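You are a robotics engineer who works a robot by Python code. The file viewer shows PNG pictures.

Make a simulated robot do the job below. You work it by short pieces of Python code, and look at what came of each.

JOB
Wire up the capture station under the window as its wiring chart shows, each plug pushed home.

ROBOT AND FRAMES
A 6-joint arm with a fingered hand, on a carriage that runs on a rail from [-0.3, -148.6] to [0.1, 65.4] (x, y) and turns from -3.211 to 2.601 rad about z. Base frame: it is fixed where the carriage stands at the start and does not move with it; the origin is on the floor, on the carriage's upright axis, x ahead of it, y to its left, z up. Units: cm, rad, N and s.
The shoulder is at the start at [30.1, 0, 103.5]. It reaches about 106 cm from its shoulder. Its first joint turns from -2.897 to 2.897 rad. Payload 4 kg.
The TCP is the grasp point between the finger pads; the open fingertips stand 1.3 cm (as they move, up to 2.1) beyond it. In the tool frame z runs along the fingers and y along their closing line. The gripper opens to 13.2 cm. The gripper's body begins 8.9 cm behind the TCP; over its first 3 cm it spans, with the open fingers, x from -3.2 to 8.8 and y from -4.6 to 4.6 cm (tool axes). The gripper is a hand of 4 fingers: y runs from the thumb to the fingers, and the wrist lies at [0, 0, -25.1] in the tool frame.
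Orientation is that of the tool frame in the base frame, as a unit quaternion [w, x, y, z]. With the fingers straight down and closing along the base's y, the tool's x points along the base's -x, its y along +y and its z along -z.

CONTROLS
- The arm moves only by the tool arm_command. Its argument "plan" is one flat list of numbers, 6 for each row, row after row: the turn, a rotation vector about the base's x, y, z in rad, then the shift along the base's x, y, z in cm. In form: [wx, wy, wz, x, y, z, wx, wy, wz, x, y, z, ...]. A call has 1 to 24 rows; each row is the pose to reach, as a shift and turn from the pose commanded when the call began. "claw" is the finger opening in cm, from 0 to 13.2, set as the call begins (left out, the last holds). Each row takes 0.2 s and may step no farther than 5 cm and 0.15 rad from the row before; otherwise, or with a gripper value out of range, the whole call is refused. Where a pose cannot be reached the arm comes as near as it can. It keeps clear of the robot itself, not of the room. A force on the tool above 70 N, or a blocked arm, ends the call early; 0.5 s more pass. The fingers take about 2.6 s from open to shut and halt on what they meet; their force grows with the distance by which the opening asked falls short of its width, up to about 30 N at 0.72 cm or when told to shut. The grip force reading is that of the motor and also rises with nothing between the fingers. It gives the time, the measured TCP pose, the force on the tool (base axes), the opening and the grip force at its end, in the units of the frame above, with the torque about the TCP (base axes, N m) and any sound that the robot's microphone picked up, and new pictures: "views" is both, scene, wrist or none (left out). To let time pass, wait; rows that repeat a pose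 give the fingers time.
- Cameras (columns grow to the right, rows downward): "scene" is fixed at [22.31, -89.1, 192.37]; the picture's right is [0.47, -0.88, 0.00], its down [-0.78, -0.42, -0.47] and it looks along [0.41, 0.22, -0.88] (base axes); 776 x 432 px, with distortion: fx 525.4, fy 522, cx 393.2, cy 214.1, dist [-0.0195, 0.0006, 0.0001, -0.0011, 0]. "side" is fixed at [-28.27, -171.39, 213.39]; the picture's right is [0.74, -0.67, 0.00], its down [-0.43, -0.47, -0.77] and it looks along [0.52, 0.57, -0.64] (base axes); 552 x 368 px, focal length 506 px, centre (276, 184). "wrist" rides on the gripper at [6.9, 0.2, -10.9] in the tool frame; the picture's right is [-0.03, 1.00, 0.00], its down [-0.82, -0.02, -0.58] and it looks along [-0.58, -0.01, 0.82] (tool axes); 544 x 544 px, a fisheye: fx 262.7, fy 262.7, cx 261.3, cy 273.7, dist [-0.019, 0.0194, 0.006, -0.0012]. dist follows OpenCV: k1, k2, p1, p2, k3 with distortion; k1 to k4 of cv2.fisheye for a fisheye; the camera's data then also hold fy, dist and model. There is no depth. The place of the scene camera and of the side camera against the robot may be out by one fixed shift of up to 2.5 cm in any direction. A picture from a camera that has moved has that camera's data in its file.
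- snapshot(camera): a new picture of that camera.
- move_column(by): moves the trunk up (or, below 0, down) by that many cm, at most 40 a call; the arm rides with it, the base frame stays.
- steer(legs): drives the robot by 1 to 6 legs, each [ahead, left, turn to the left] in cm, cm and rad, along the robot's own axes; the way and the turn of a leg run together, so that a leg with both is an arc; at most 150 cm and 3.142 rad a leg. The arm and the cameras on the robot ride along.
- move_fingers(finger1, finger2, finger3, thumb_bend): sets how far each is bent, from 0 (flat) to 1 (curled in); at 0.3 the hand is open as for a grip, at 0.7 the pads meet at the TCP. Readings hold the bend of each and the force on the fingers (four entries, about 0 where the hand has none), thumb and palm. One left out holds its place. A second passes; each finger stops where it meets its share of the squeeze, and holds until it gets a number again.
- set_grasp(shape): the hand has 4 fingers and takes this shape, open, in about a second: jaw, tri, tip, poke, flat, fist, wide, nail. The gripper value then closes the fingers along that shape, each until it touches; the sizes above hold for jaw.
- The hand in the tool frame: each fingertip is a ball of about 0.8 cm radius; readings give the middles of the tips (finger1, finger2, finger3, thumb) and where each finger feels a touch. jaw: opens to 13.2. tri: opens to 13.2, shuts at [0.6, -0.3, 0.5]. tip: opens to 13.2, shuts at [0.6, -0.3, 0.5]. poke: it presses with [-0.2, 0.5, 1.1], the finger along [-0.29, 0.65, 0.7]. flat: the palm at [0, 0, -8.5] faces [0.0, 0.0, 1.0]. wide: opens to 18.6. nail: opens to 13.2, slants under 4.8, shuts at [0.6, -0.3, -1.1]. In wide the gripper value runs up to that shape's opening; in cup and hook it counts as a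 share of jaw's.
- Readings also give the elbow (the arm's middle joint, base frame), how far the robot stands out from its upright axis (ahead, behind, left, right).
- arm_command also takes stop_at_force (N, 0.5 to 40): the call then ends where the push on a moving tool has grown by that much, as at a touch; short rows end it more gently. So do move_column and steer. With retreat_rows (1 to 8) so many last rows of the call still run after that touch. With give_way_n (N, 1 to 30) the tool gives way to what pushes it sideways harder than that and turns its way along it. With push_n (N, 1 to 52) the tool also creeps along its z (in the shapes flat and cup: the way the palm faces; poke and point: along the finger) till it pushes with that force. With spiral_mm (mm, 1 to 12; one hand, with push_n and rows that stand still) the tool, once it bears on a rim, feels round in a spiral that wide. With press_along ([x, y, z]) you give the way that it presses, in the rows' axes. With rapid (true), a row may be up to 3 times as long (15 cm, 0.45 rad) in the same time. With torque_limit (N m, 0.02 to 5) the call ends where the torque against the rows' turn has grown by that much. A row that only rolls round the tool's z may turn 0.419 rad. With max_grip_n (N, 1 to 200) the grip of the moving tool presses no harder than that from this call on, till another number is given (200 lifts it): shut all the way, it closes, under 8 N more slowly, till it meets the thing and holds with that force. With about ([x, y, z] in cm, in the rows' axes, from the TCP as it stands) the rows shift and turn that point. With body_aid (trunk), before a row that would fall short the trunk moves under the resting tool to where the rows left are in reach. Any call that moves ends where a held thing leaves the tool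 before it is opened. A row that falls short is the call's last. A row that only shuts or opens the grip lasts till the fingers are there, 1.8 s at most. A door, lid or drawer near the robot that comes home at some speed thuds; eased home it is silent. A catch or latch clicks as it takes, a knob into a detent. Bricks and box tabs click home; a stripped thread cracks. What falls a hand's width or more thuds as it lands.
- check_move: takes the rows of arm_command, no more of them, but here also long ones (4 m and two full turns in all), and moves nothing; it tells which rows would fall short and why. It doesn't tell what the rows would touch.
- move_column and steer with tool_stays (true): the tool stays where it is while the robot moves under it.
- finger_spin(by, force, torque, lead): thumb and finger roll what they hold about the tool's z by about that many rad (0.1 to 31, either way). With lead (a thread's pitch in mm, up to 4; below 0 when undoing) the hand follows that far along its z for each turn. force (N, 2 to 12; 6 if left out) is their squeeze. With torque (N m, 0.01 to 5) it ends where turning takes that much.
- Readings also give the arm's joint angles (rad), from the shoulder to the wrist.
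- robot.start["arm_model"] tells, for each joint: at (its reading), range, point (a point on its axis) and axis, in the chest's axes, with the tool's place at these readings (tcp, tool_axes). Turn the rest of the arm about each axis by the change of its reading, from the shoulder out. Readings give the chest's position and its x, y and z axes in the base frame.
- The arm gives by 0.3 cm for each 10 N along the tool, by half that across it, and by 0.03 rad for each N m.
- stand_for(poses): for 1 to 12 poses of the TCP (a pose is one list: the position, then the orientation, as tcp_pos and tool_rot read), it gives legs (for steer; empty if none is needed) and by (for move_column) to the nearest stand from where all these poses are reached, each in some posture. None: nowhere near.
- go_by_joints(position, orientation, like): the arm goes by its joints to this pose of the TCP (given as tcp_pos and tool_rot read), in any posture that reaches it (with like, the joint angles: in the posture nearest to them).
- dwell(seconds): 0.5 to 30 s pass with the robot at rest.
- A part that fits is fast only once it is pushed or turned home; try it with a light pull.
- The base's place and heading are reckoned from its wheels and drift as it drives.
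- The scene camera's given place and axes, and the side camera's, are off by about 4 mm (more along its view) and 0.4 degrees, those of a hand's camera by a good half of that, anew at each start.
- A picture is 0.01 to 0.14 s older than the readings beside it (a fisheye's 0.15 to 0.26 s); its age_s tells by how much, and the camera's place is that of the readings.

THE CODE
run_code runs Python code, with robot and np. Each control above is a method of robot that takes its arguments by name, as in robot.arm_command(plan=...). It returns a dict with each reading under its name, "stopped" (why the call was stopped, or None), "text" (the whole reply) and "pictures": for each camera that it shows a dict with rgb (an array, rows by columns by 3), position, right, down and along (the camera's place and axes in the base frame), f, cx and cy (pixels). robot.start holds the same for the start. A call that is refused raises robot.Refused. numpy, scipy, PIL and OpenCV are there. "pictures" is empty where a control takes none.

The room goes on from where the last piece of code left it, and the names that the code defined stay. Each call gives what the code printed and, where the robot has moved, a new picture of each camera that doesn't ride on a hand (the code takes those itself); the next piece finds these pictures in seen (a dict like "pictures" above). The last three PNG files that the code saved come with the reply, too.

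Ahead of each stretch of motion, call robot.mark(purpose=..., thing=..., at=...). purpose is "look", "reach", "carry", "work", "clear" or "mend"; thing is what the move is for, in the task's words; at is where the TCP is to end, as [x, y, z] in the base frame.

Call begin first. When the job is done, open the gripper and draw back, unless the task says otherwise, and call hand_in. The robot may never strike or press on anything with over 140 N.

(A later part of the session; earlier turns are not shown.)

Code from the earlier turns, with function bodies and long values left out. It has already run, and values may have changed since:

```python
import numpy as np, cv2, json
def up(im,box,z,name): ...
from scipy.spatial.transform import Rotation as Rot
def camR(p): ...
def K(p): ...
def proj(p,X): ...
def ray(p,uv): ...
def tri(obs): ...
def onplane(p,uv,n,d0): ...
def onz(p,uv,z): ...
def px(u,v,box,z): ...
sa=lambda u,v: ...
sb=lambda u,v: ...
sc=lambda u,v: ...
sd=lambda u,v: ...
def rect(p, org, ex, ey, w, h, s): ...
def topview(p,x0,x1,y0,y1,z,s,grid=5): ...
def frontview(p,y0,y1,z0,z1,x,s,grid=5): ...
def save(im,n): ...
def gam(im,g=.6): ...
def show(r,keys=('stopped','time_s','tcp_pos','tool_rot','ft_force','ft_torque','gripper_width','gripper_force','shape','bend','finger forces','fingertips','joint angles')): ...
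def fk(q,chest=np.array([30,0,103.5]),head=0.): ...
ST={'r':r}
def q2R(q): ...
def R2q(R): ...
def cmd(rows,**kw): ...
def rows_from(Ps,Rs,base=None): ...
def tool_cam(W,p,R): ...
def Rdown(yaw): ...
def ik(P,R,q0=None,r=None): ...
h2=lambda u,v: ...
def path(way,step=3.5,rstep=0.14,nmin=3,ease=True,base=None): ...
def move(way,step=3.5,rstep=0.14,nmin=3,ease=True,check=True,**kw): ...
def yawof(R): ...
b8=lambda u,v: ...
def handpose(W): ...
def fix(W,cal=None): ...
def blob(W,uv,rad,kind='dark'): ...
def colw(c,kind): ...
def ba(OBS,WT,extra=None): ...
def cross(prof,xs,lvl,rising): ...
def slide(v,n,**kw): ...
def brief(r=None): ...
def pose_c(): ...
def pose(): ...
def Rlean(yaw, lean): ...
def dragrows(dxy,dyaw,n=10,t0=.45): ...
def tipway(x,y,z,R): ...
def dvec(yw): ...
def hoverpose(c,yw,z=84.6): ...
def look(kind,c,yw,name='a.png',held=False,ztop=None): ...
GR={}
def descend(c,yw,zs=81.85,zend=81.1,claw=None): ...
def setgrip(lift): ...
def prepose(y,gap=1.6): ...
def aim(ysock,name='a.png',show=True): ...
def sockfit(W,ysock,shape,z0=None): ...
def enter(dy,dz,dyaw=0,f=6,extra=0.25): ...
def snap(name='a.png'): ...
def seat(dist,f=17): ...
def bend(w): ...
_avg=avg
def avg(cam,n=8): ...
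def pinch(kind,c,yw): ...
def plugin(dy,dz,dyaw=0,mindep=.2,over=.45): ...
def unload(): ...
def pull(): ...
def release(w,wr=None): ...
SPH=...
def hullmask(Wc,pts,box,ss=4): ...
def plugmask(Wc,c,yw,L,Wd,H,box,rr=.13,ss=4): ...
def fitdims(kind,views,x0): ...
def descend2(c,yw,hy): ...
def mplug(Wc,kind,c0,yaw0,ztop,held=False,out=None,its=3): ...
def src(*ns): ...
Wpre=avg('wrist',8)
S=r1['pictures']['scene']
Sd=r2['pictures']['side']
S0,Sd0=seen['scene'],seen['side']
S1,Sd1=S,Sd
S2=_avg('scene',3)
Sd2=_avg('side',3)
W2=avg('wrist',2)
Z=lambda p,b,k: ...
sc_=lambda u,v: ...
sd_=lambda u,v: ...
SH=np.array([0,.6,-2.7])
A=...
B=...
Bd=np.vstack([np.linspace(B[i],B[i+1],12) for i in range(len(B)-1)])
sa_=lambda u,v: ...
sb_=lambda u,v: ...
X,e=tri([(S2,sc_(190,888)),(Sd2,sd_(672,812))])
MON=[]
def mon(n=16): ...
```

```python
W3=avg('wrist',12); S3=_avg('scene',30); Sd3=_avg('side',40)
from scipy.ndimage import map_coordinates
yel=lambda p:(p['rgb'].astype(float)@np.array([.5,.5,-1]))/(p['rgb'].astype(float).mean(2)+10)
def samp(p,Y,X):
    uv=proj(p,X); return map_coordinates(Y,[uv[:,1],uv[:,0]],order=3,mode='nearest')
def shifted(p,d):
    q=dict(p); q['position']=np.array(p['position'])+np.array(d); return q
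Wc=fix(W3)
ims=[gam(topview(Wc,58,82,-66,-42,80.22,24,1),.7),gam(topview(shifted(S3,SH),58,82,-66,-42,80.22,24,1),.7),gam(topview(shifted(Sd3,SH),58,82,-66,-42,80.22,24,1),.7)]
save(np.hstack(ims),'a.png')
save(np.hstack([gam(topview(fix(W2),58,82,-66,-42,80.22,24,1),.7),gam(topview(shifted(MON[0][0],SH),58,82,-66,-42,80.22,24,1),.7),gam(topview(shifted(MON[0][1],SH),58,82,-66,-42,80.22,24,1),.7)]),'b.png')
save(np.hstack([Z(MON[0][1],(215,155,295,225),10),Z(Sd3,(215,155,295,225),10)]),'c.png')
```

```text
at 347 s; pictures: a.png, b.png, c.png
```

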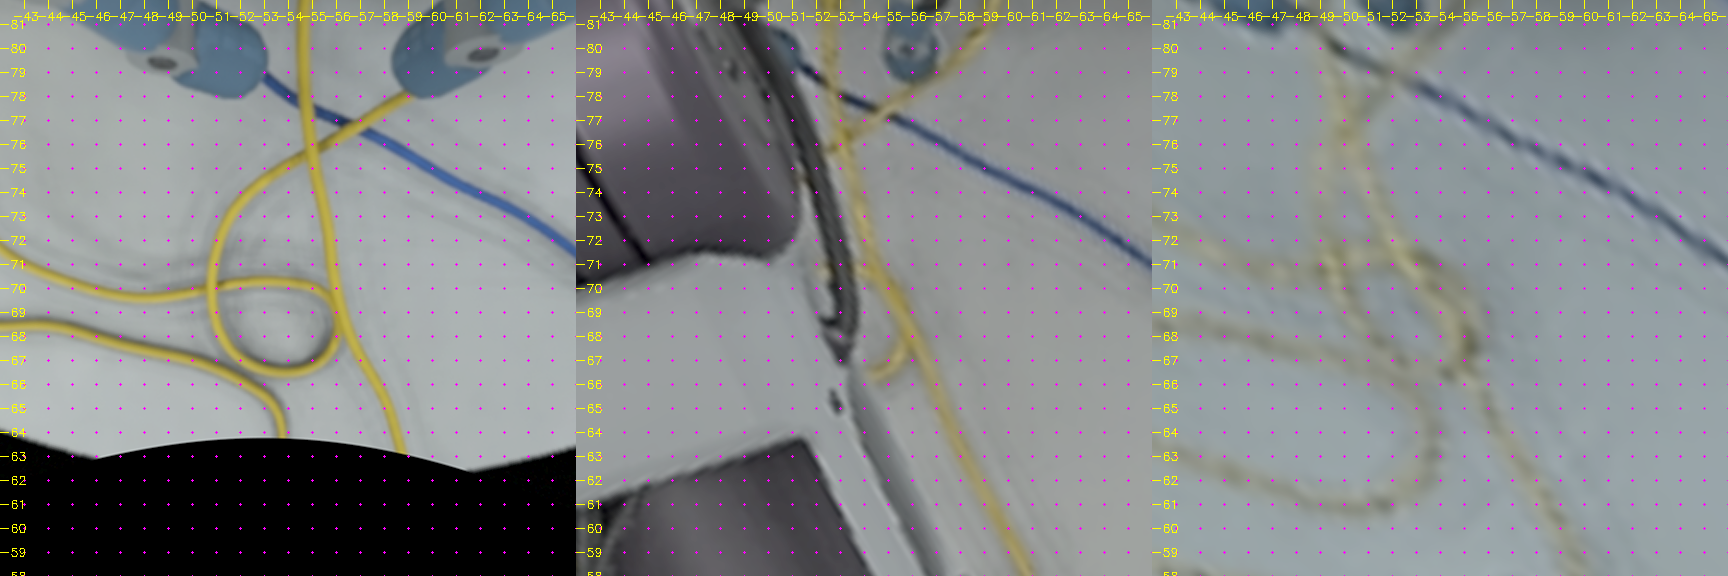

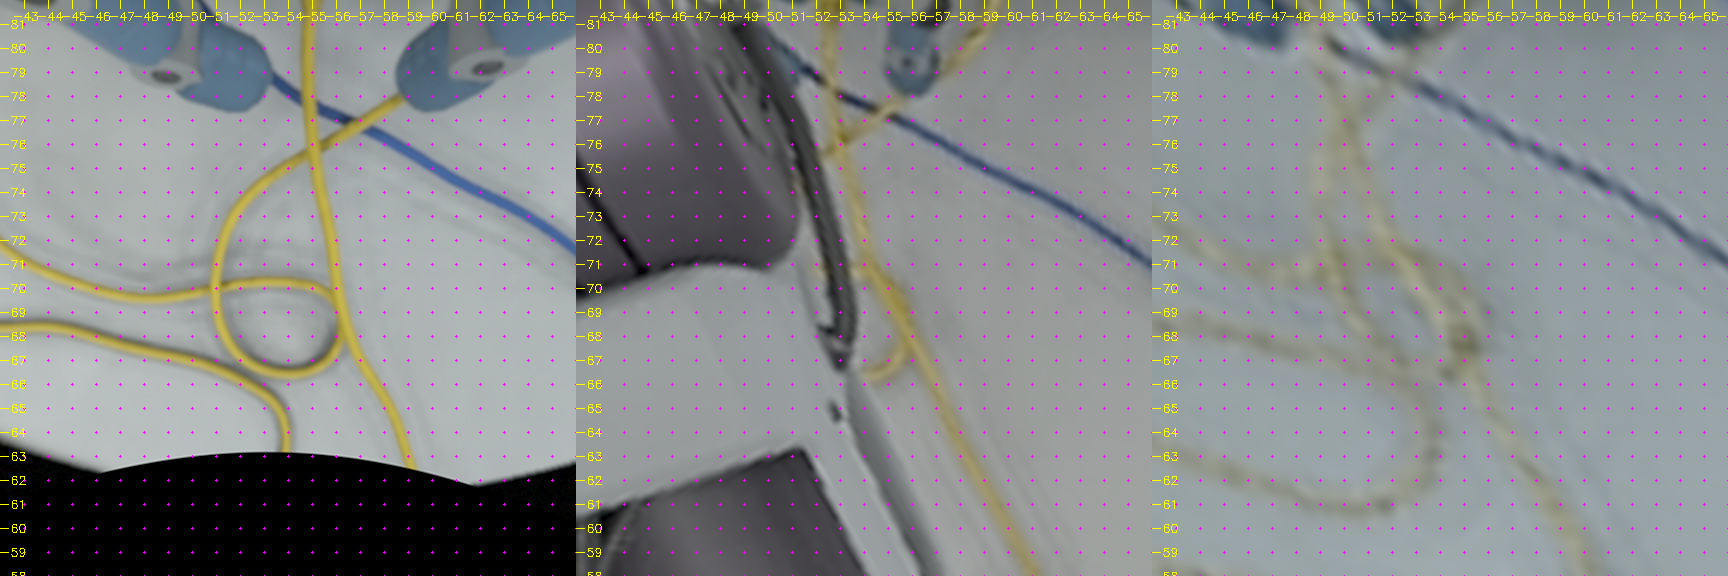

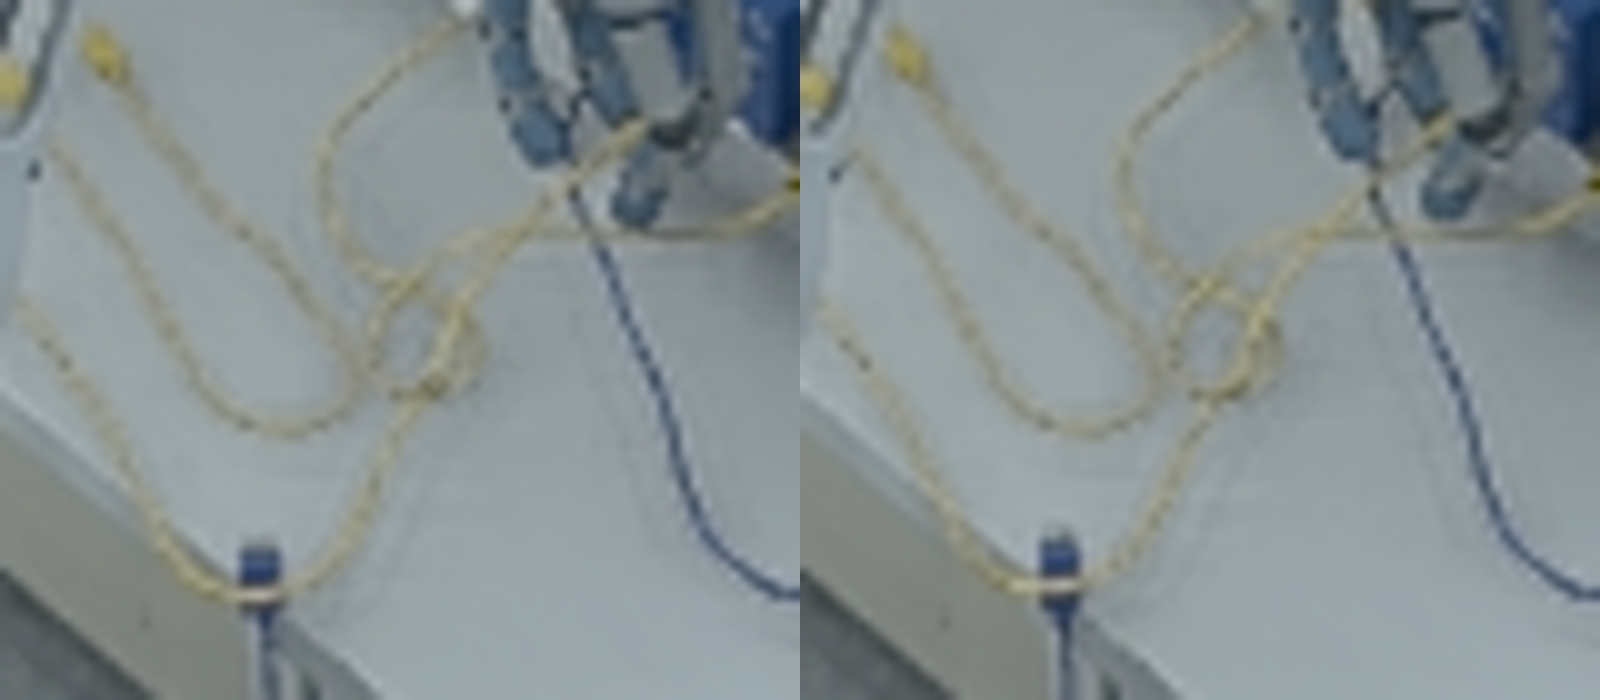

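```python
def ridge(p,Y,P0,n,half=.9):
    t=np.linspace(-half,half,61); v=samp(p,Y,P0[None]+t[:,None]*n[None]); b=min(v[:6].mean(),v[-6:].mean()); w=np.clip(v-b-.25*(v.max()-b),0,None)
    return (w*t).sum()/w.sum(), (np.clip(v-b,0,None).sum()*(t[1]-t[0])/(v.max()-b))
ex,ey=np.array([1.,0,0]),np.array([0,1.,0])
def state(Wx,Sx,Sdx):
    Wc=fix(Wx); Yw=yel(Wx); sd=shifted(Sdx,SH); Ys=yel(Sdx); sc=shifted(Sx,SH); Yc=yel(Sx)
    # local offsets from cords lying on the table
    offs=[]
    for P0,n in [((68.4,-44),ex),((68.0,-46),ex),((67.5,-48),ex),((64.2,-53.8),ey),((64.8,-53.6),ey)]:
        P=np.array([*P0,80.22]); a,wa=ridge(Wc,Yw,P,n); b,_=ridge(sd,Ys,P,n,1.2); offs.append(a-b); 
    off=np.array([np.mean(offs[:3]),np.mean(offs[3:]),0]); print('side offset',np.round(offs,2),'table cord width %.2f'%ridge(Wc,Yw,np.array([68.0,-46,80.22]),ex)[1])
    sd=shifted(sd,off)
    for xa,ya in [(80,-54.7),(74,-55.4),(72.5,-55.7),(67,-56.8),(66,-57.4),(65,-58.1),(64.2,-58.5)]:
        P=np.array([xa,ya,80.22]); t,wd=ridge(Wc,Yw,P,ey,.8); P=P+t*ey
        hs=np.arange(0,7.01,.1); X=np.array([Wc['position']+(P-Wc['position'])*(1-h/(Wc['position'][2]-80.22)) for h in hs])
        v=samp(sd,Ys,X); w=np.clip(v-v.min()-.6*(v.max()-v.min()),0,None); h=(w*hs).sum()/w.sum(); k=int(round(h/.1))
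        print(xa,'width %.2f'%wd,'h %.1f'%h,X[k].round(1),'argmax %.1f'%hs[v.argmax()])
state(W2,*MON[0]); state(W3,S3,Sd3)
```

```text
side offset [-0.08 -0.04 -0.03 -0.39 -0.38] table cord width 0.44
80 width 0.52 h 4.6 [ 77.6 -54.7  84.8] argmax 5.9
74 width 0.52 h 5.0 [ 73.1 -55.   85.2] argmax 5.0
72.5 width 0.51 h 5.2 [ 72.  -55.3  85.4] argmax 5.2
67 width 0.52 h 3.7 [ 67.8 -56.4  83.9] argmax 4.3
66 width 0.53 h 3.7 [ 67.  -56.9  83.9] argmax 4.9
65 width 0.48 h 3.5 [ 66.2 -57.5  83.7] argmax 2.5
64.2 width 0.45 h 2.9 [ 65.3 -57.9  83.1] argmax 2.9
side offset [-0.03 -0.03 -0.02 -0.22 -0.26] table cord width 0.45
80 width 0.52 h 3.3 [ 78.4 -54.5  83.5] argmax 0.9
74 width 0.52 h 5.0 [ 73.3 -55.   85.2] argmax 5.0
72.5 width 0.50 h 5.2 [ 72.2 -55.2  85.4] argmax 5.2
67 width 0.53 h 3.6 [ 67.9 -56.5  83.8] argmax 4.2
66 width 0.50 h 3.7 [ 67.2 -57.   83.9] argmax 4.9
65 width 0.46 h 3.6 [ 66.3 -57.4  83.8] argmax 2.7
64.2 width 0.45 h 3.4 [ 65.6 -57.6  83.6] argmax 2.8
at 347 s; pictures: none, as the robot has not moved
```

```python
from scipy.optimize import least_squares
def boxpts(c,R,L,Wd,H,rr=.13):
    cs=np.array([[a*(Wd/2-rr),b*(H/2-rr),e*(L/2-rr)] for a in(-1,1) for b in(-1,1) for e in(-1,1)])
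    return c+R.apply((cs[:,None]+rr*SPH[None]).reshape(-1,3))
def render(cam,x,box,ss=8,sig=.85):
    c=x[:3]; R=Rot.from_rotvec([x[3],x[4],0])*Rot.from_rotvec([0,0,x[5]])
    m=hullmask(cam,boxpts(c,R,2.7,1.62,.88),box,ss)
    ring=lambda a,r_:c+R.apply(np.array([[r_*np.cos(t),r_*np.sin(t),a] for t in np.linspace(0,6.28,12)]))
    m=np.maximum(m,hullmask(cam,np.vstack([ring(-1.35,.36),ring(-2.3,.27)]),box,ss)); m=np.maximum(m,hullmask(cam,np.vstack([ring(-2.3,.18),ring(-3.6,.18)]),box,ss))
    pin=hullmask(cam,boxpts(c+R.apply([0,0,1.88]),R,1.07,1.22,.46,.03),box,ss)
    f=lambda m:cv2.resize(cv2.GaussianBlur(m.astype(np.float32)/255,(0,0),sig*ss),None,fx=1/ss,fy=1/ss,interpolation=cv2.INTER_AREA)
    return f(m),f(np.minimum(m,255-pin)),m,pin
def fitup(Sx,Sdx,x0,armx):
    cams=[shifted(Sx,SH),shifted(Sdx,SH+[0,-.25,0])]; boxes=[(341,262,363,284),(232,202,251,220)]; D=[]
    for cam,b in zip(cams,boxes):
        im=cam['rgb'][b[1]:b[3],b[0]:b[2]].astype(float); g=im[...,0]; bl=im[...,2]-im[...,0]
        ye=(im[...,0]-im[...,2]); base=np.median(ye[:3]); ym=cv2.dilate((ye-base>6).astype(np.uint8),np.ones((2,2)))
        wt=1-ym.astype(float)
        if b[0]==341: wt[:,:armx-341]=0
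        bl=(bl+base)/np.percentile(bl+base,97); D.append((cam,b,bl,wt))
    def res(x):
        return np.concatenate([((render(cam,x,b)[1]-bl)*wt).ravel() for cam,b,bl,wt in D])
    x=np.array(x0,float)
    for it in range(15):
        r0=res(x); J=np.array([(res(x+.06*e)-res(x-.06*e))/.12 for e in np.eye(6)]).T; x=x-np.linalg.solve(J.T@J+np.eye(6)*1.,J.T@r0)
    R=Rot.from_rotvec([x[3],x[4],0])*Rot.from_rotvec([0,0,x[5]])
    print('centre',x[:3].round(2),'axis',R.apply([0,0,1]).round(2),'wide axis deg %.0f'%np.degrees(x[5]),'rear',(x[:3]-R.apply([0,0,1.35])).round(2),'res %.2f'%(res(x)**2).sum())
    vis=[]
    for cam,b,bl,wt in D:
        o=cv2.resize(gam(cam['rgb'][b[1]:b[3],b[0]:b[2]],.7),None,fx=24,fy=24,interpolation=cv2.INTER_CUBIC); _,_,m,pin=render(cam,x,b)
        for mm,col in((m,(255,0,255)),(pin,(0,255,255))):
            cs,_=cv2.findContours((cv2.resize(mm,None,fx=3,fy=3)>127).astype(np.uint8),cv2.RETR_LIST,cv2.CHAIN_APPROX_NONE); cv2.drawContours(o,cs,-1,col,1)
        vis.append(cv2.copyMakeBorder(o,0,528-o.shape[0],0,0,0))
    return x,np.hstack(vis)
x0_,v0=fitup(*MON[0],[54.6,-60.6,82,0,0,-.8],349); x1_,v1=fitup(S3,Sd3,[54.8,-60.4,82,0,0,-.8],350)
save(np.vstack([v0,v1]),'a.png')
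# table edge and height as these cameras see them
for nm,cam in(('scene',shifted(S3,SH)),('side',shifted(Sd3,SH+[0,-.25,0]))):
    xs=np.arange(53,58,.05); g=cam['rgb'].astype(float).mean(2)
    v=np.mean([samp(cam,g,np.c_[xs,np.full(len(xs),y),np.full(len(xs),80.)]) for y in np.arange(-70,-64,.3)],0); print(nm,[(round(a,2),int(b)) for a,b in zip(xs[::4],v[::4])])
```

```text
centre [ 54.65 -60.47  81.81] axis [0.27 0.27 0.92] wide axis deg -55 rear [ 54.29 -60.84  80.56] res 21.00
centre [ 54.87 -60.16  81.9 ] axis [0.31 0.34 0.89] wide axis deg -63 rear [ 54.45 -60.62  80.7 ] res 18.76
scene [(np.float64(53.0), 67), (np.float64(53.2), 66), (np.float64(53.4), 66), (np.float64(53.6), 66), (np.float64(53.8), 67), (np.float64(54.0), 67), (np.float64(54.2), 66), (np.float64(54.4), 64), (np.float64(54.6), 77), (np.float64(54.8), 91), (np.float64(55.0), 88), (np.float64(55.2), 102), (np.float64(55.4), 132), (np.float64(55.6), 133), (np.float64(55.8), 130), (np.float64(56.0), 131), (np.float64(56.2), 131), (np.float64(56.4), 132), (np.float64(56.6), 132), (np.float64(56.8), 132), (np.float64(57.0), 133), (np.float64(57.2), 133), (np.float64(57.4), 133), (np.float64(57.6), 133), (np.float64(57.8), 133)]
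side [(np.float64(53.0), 84), (np.float64(53.2), 82), (np.float64(53.4), 81), (np.float64(53.6), 81), (np.float64(53.8), 84), (np.float64(54.0), 88), (np.float64(54.2), 90), (np.float64(54.4), 89), (np.float64(54.6), 87), (np.float64(54.8), 84), (np.float64(55.0), 87), (np.float64(55.2), 106), (np.float64(55.4), 131), (np.float64(55.6), 143), (np.float64(55.8), 140), (np.float64(56.0), 136), (np.float64(56.2), 135), (np.float64(56.4), 135), (np.float64(56.6), 135), (np.float64(56.8), 135), (np.float64(57.0), 135), (np.float64(57.2), 135), (np.float64(57.4), 135), (np.float64(57.6), 135), (np.float64(57.8), 135)]
at 347 s; pictures: a.png
```

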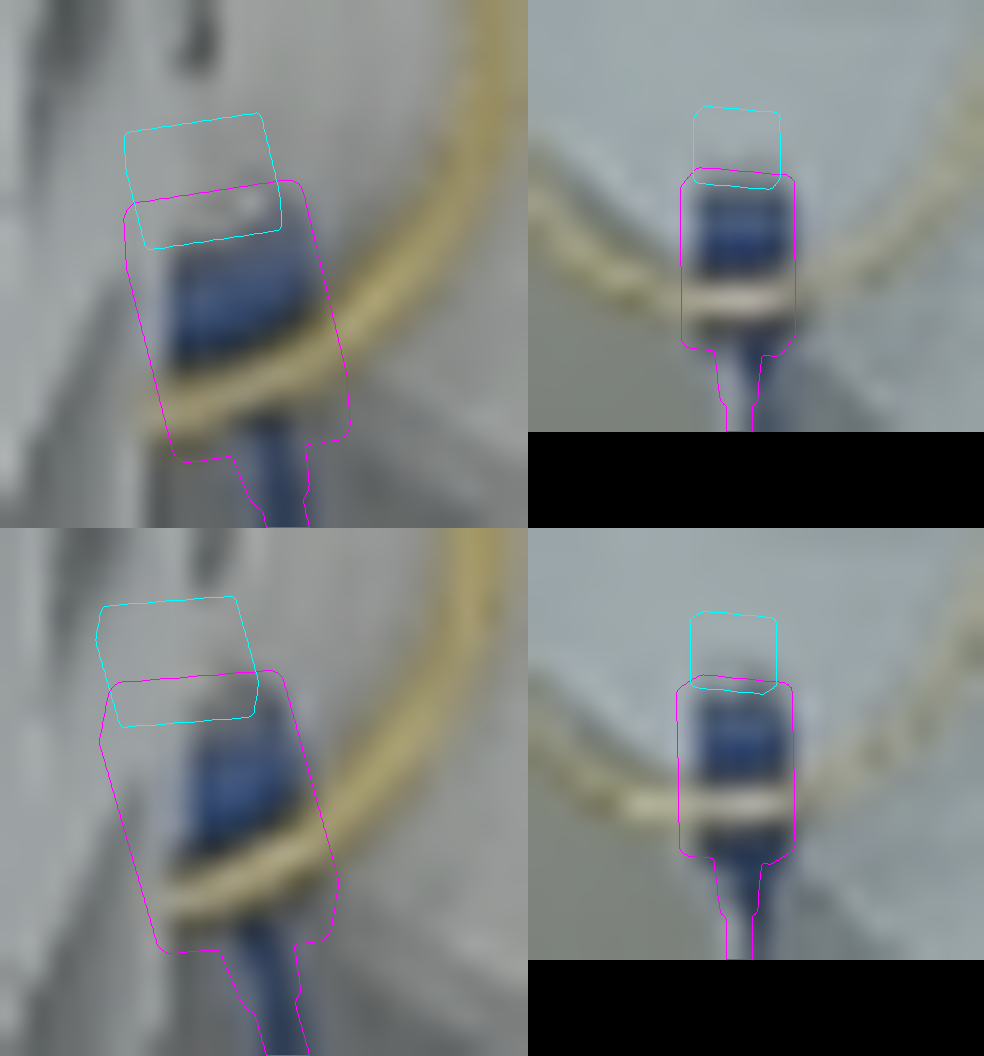

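```python
robot.mark(purpose='mend',thing='set the yellow plug down with its cord taut, to free the hand for the blue cable',at=[78.7,-54.9,81.45])
r=robot.move_fingers(finger1=bend(6.8),thumb_bend=bend(10.4)); ST['r']=r; brief(); print(r['fingertips'])
p0,R0=pose(); REAR=np.array([GR['c'][0]+1.3,-.04,GR['zaxis']]); rear0=p0+R0.apply(REAR); print('rear',rear0.round(2))
def rearway(x,y,z,yaw): R=Rdown(np.radians(yaw)); return (np.array([x,y,z])-R.apply(REAR),R)
move([rearway(rear0[0]+.22,-54.6,84.4,7),rearway(rear0[0]+.38,-54.65,82.9,12)],step=.35,stop_at_force=3); brief()
mon()
W=avg('wrist',6); save(cv2.resize(gam(W['rgb'],.75)[::-1,::-1],None,fx=1.7,fy=1.7,interpolation=cv2.INTER_CUBIC),'c.png')
save(np.hstack([Z(MON[-2][1],(215,155,295,225),10),Z(MON[-1][1],(215,155,295,225),10)]),'b.png')
```

```text
t 348.4 stop  tcp [78.45, -54.54, 87.04] cam [78.56, -54.52, 86.81] yaw -0.3 z [ 0.002 -0.004] F [-0.16, -0.17, -0.38] w 8.77 ff [0.1, 9.4, 9.4, 0.1] q7 -1.253 
[[1.85, 4.16, 0.51], [-1.79, 1.02, 0.19], [-1.84, -1.21, 0.31], [1.71, -6.01, 0.55]]
rear [ 79.55 -54.57  86.09]
t 350.7 stop  tcp [78.88, -54.94, 83.78] cam [78.98, -54.97, 83.84] yaw 11.8 z [0.002 0.   ] F [0.3, -1.0, 1.9] w 8.84 ff [0.0, 9.8, 9.8, 0.0] q7 -1.477
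at 351 s; pictures: scene, side, a.png, c.png, b.png
```

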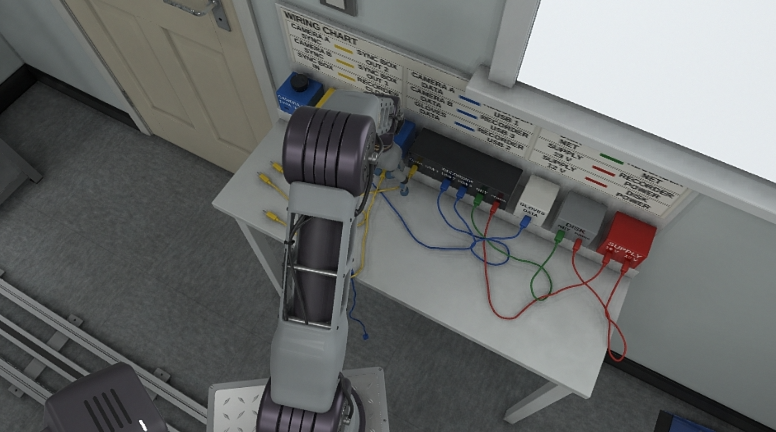

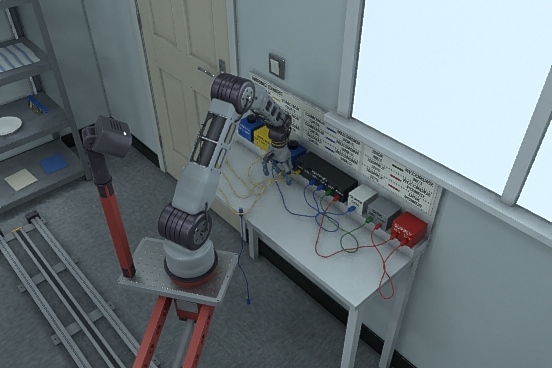

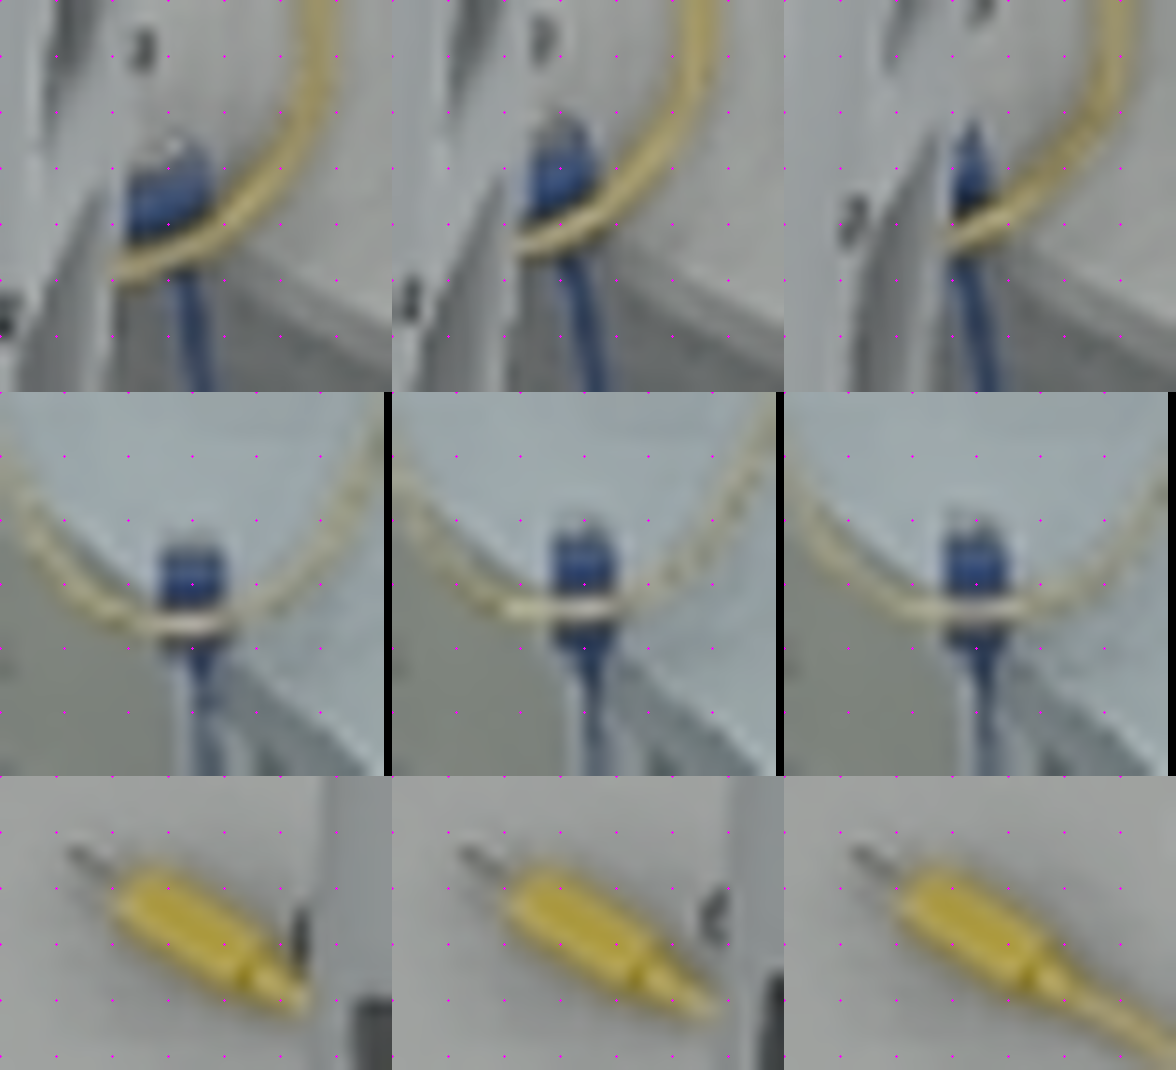

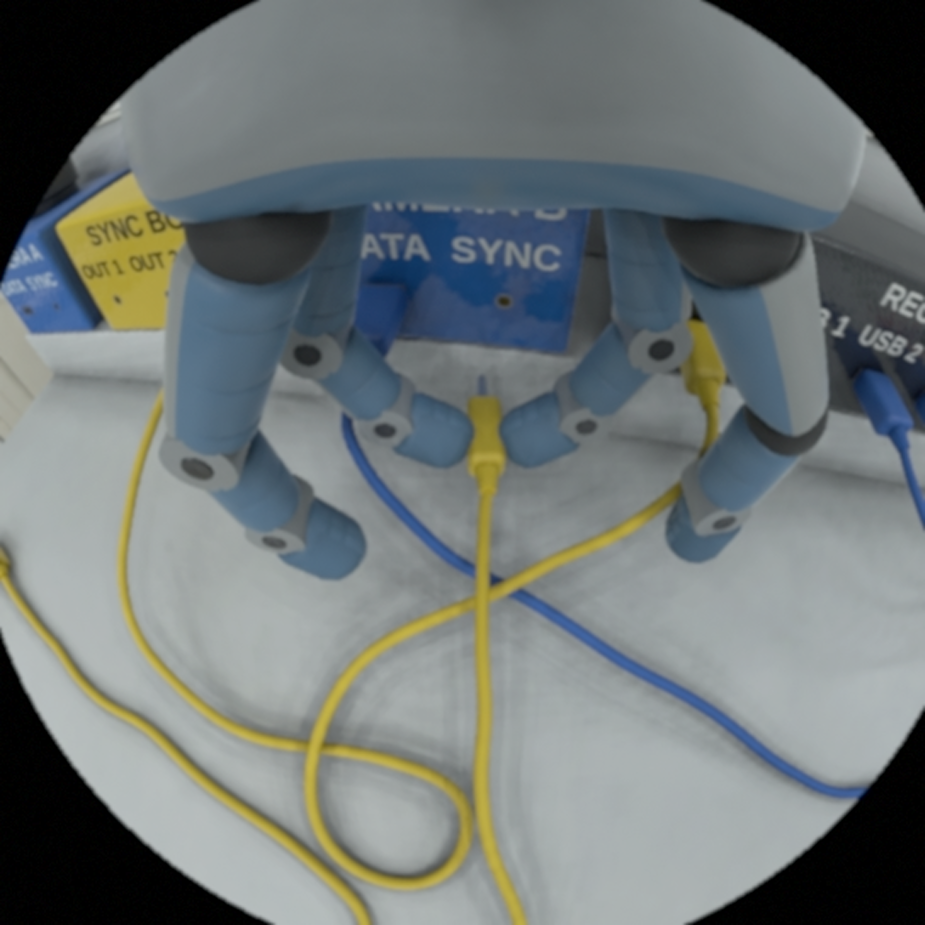

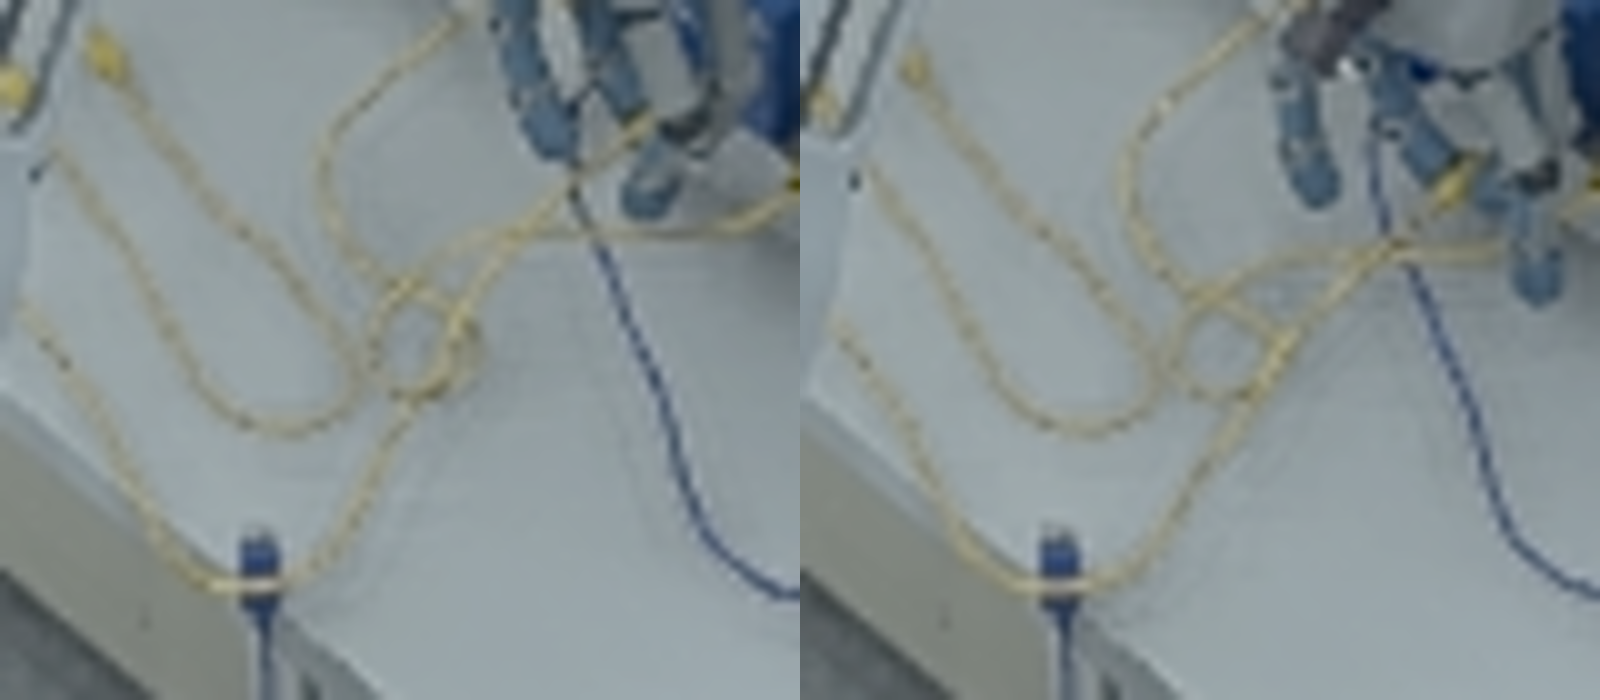

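```python
Wc=fix(W); hp,hR=handpose(W)
ub=lambda u,v:(543-((u+.5)/1.7-.5),543-((v+.5)/1.7-.5))
def intool(u,v,xt):
    d=hR.inv().apply(ray(Wc,ub(u,v))[0]); o=hR.inv().apply(Wc['position']-hp); t=(xt-o[0])/d[0]; return o+t*d
for nm,u,v,xt in [('f2 knuckle',308,355,-.95),('f2 distal',385,431,-1.0),('f3 knuckle',661,350,-.95),('f3 distal',586,427,-1.0),('f1 knuckle',197,468,2.65),('f1 distal',273,542,2.6)]:
    q=intool(u,v,xt); q[0]=-1.8 if xt<0 else 1.8; print(nm,q.round(2),(hp+hR.apply(q)).round(2))
print(hp, ST['r']['touch'] if 'touch' in ST['r'] else None, ST['r']['finger forces'], ST['r']['ft_torque'])
save(gam(topview(Wc,76,86,-64,-46,86.3,70,1),.65),'a.png')
save(gam(topview(fix(Wpre),76,86,-64,-46,86.3,70,1),.65),'b.png')
save(Z(MON[-1][0],(355,130,425,200),14),'c.png')
```

```text
f2 knuckle [-1.8   4.28 -4.26] [ 79.8  -50.4   88.08]
f2 distal [-1.8   2.86 -1.18] [ 80.1  -51.79  85.  ]
f3 knuckle [-1.8  -4.34 -4.22] [ 81.57 -58.84  88.03]
f3 distal [-1.8  -2.94 -1.15] [ 81.29 -57.46  84.97]
f1 knuckle [ 1.8   5.77 -4.77] [ 75.97 -49.69  88.58]
f1 distal [ 1.8   5.48 -1.36] [ 76.04 -49.97  85.17]
[ 78.93157305 -54.95585596  83.8114899 ] [None, [-1.78, 0.6, 0.2], [-1.8, -0.53, 0.23], None] [0.0, 9.8, 9.8, 0.0, 0.1, 0.0] [0.08, -0.03, -0.02]
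at 351 s; pictures: a.png, b.png, c.png
```

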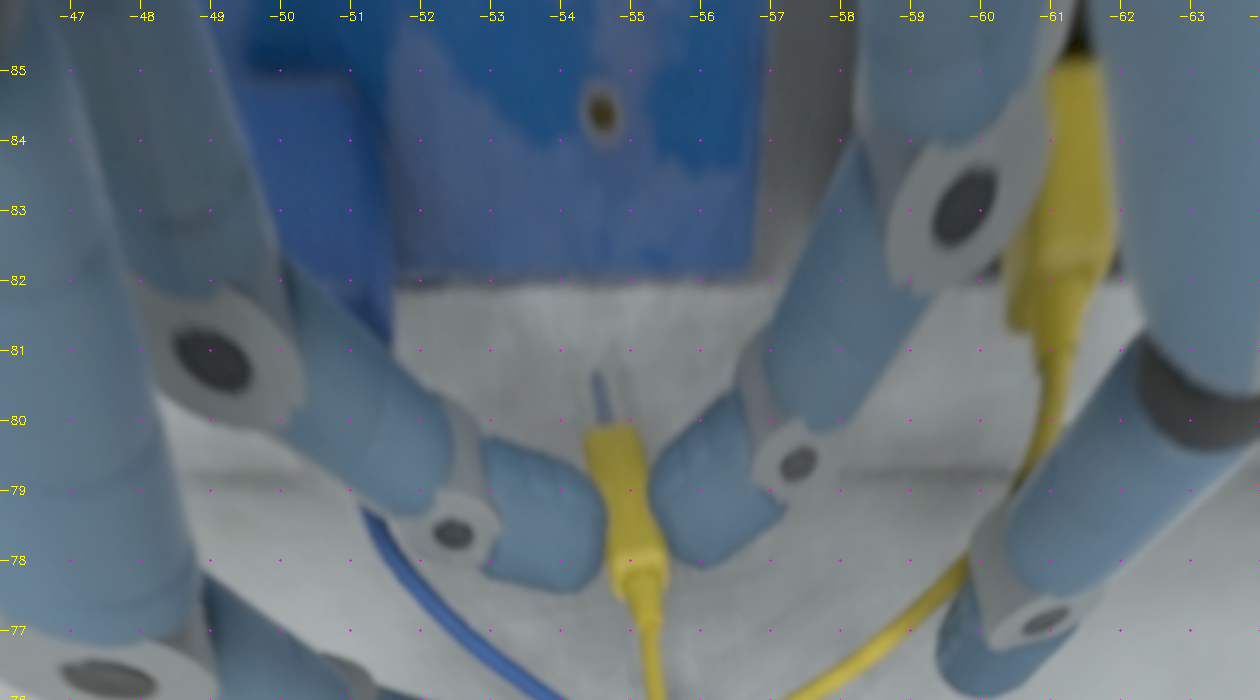

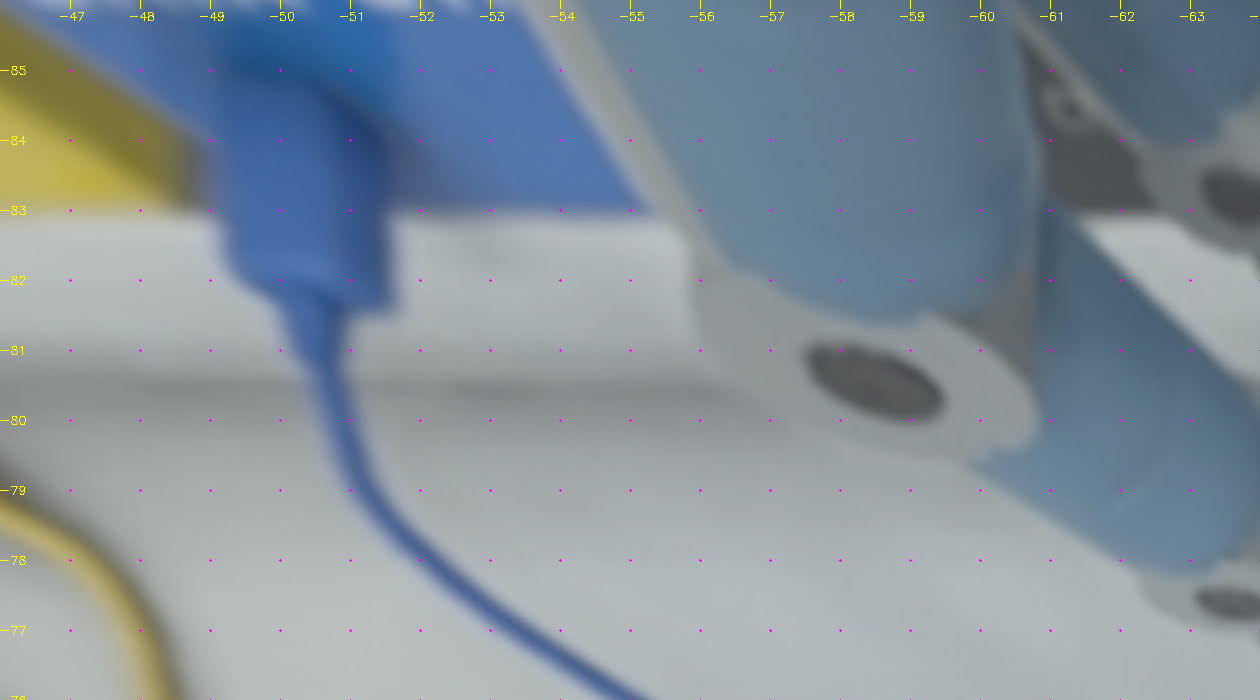

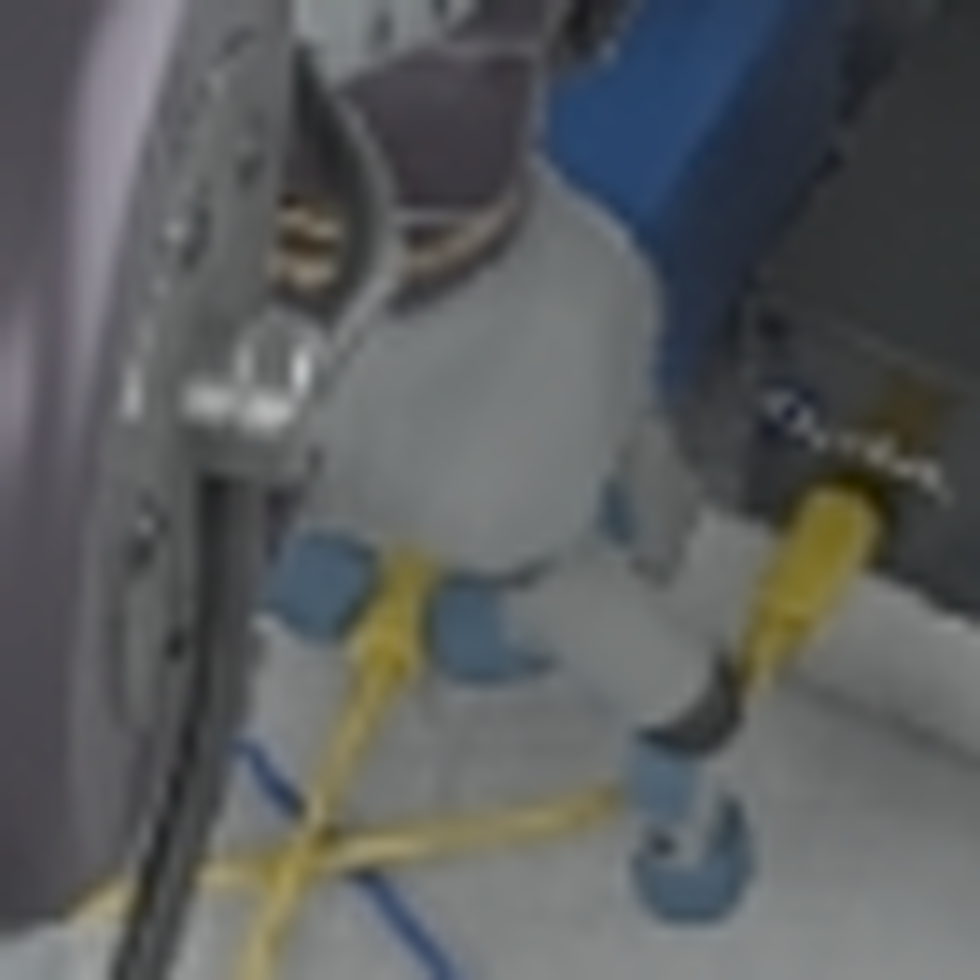

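```python
p0,R0=pose(); rear1=p0+R0.apply(REAR); print(rear1.round(2))
move([rearway(79.85,-54.65,82.6,18),rearway(79.8,-54.65,81.4,19),rearway(79.75,-54.65,80.62,19)],step=.2,rstep=.04,stop_at_force=3.5); brief(); print(ST['r'].get('touch'),ST['r']['finger forces'])
mon()
W=avg('wrist',6); save(cv2.resize(gam(W['rgb'],.75)[::-1,::-1],None,fx=1.7,fy=1.7,interpolation=cv2.INTER_CUBIC),'c.png')
save(np.hstack([Z(MON[-2][1],(215,155,295,225),10),Z(MON[-1][1],(215,155,295,225),10)]),'b.png')
```

```text
[ 79.96 -54.78  82.98]
t 353.1 stop stopped in row 10: the force on the tool changed by as much  tcp [78.81, -54.97, 82.67] cam [78.78, -54.9, 82.62] yaw 18.6 z [ 0.002 -0.002] F [-1.9, -0.4, 0.8] w 8.81 ff [0.0, 9.9, 9.8, 0.0] q7 -1.593 
[None, [-1.82, 0.62, 0.23], [-1.86, -0.56, 0.31], None] [0.0, 9.9, 9.8, 0.0, 0.0, 0.0]
at 353 s; pictures: scene, side, a.png, c.png, b.png
```

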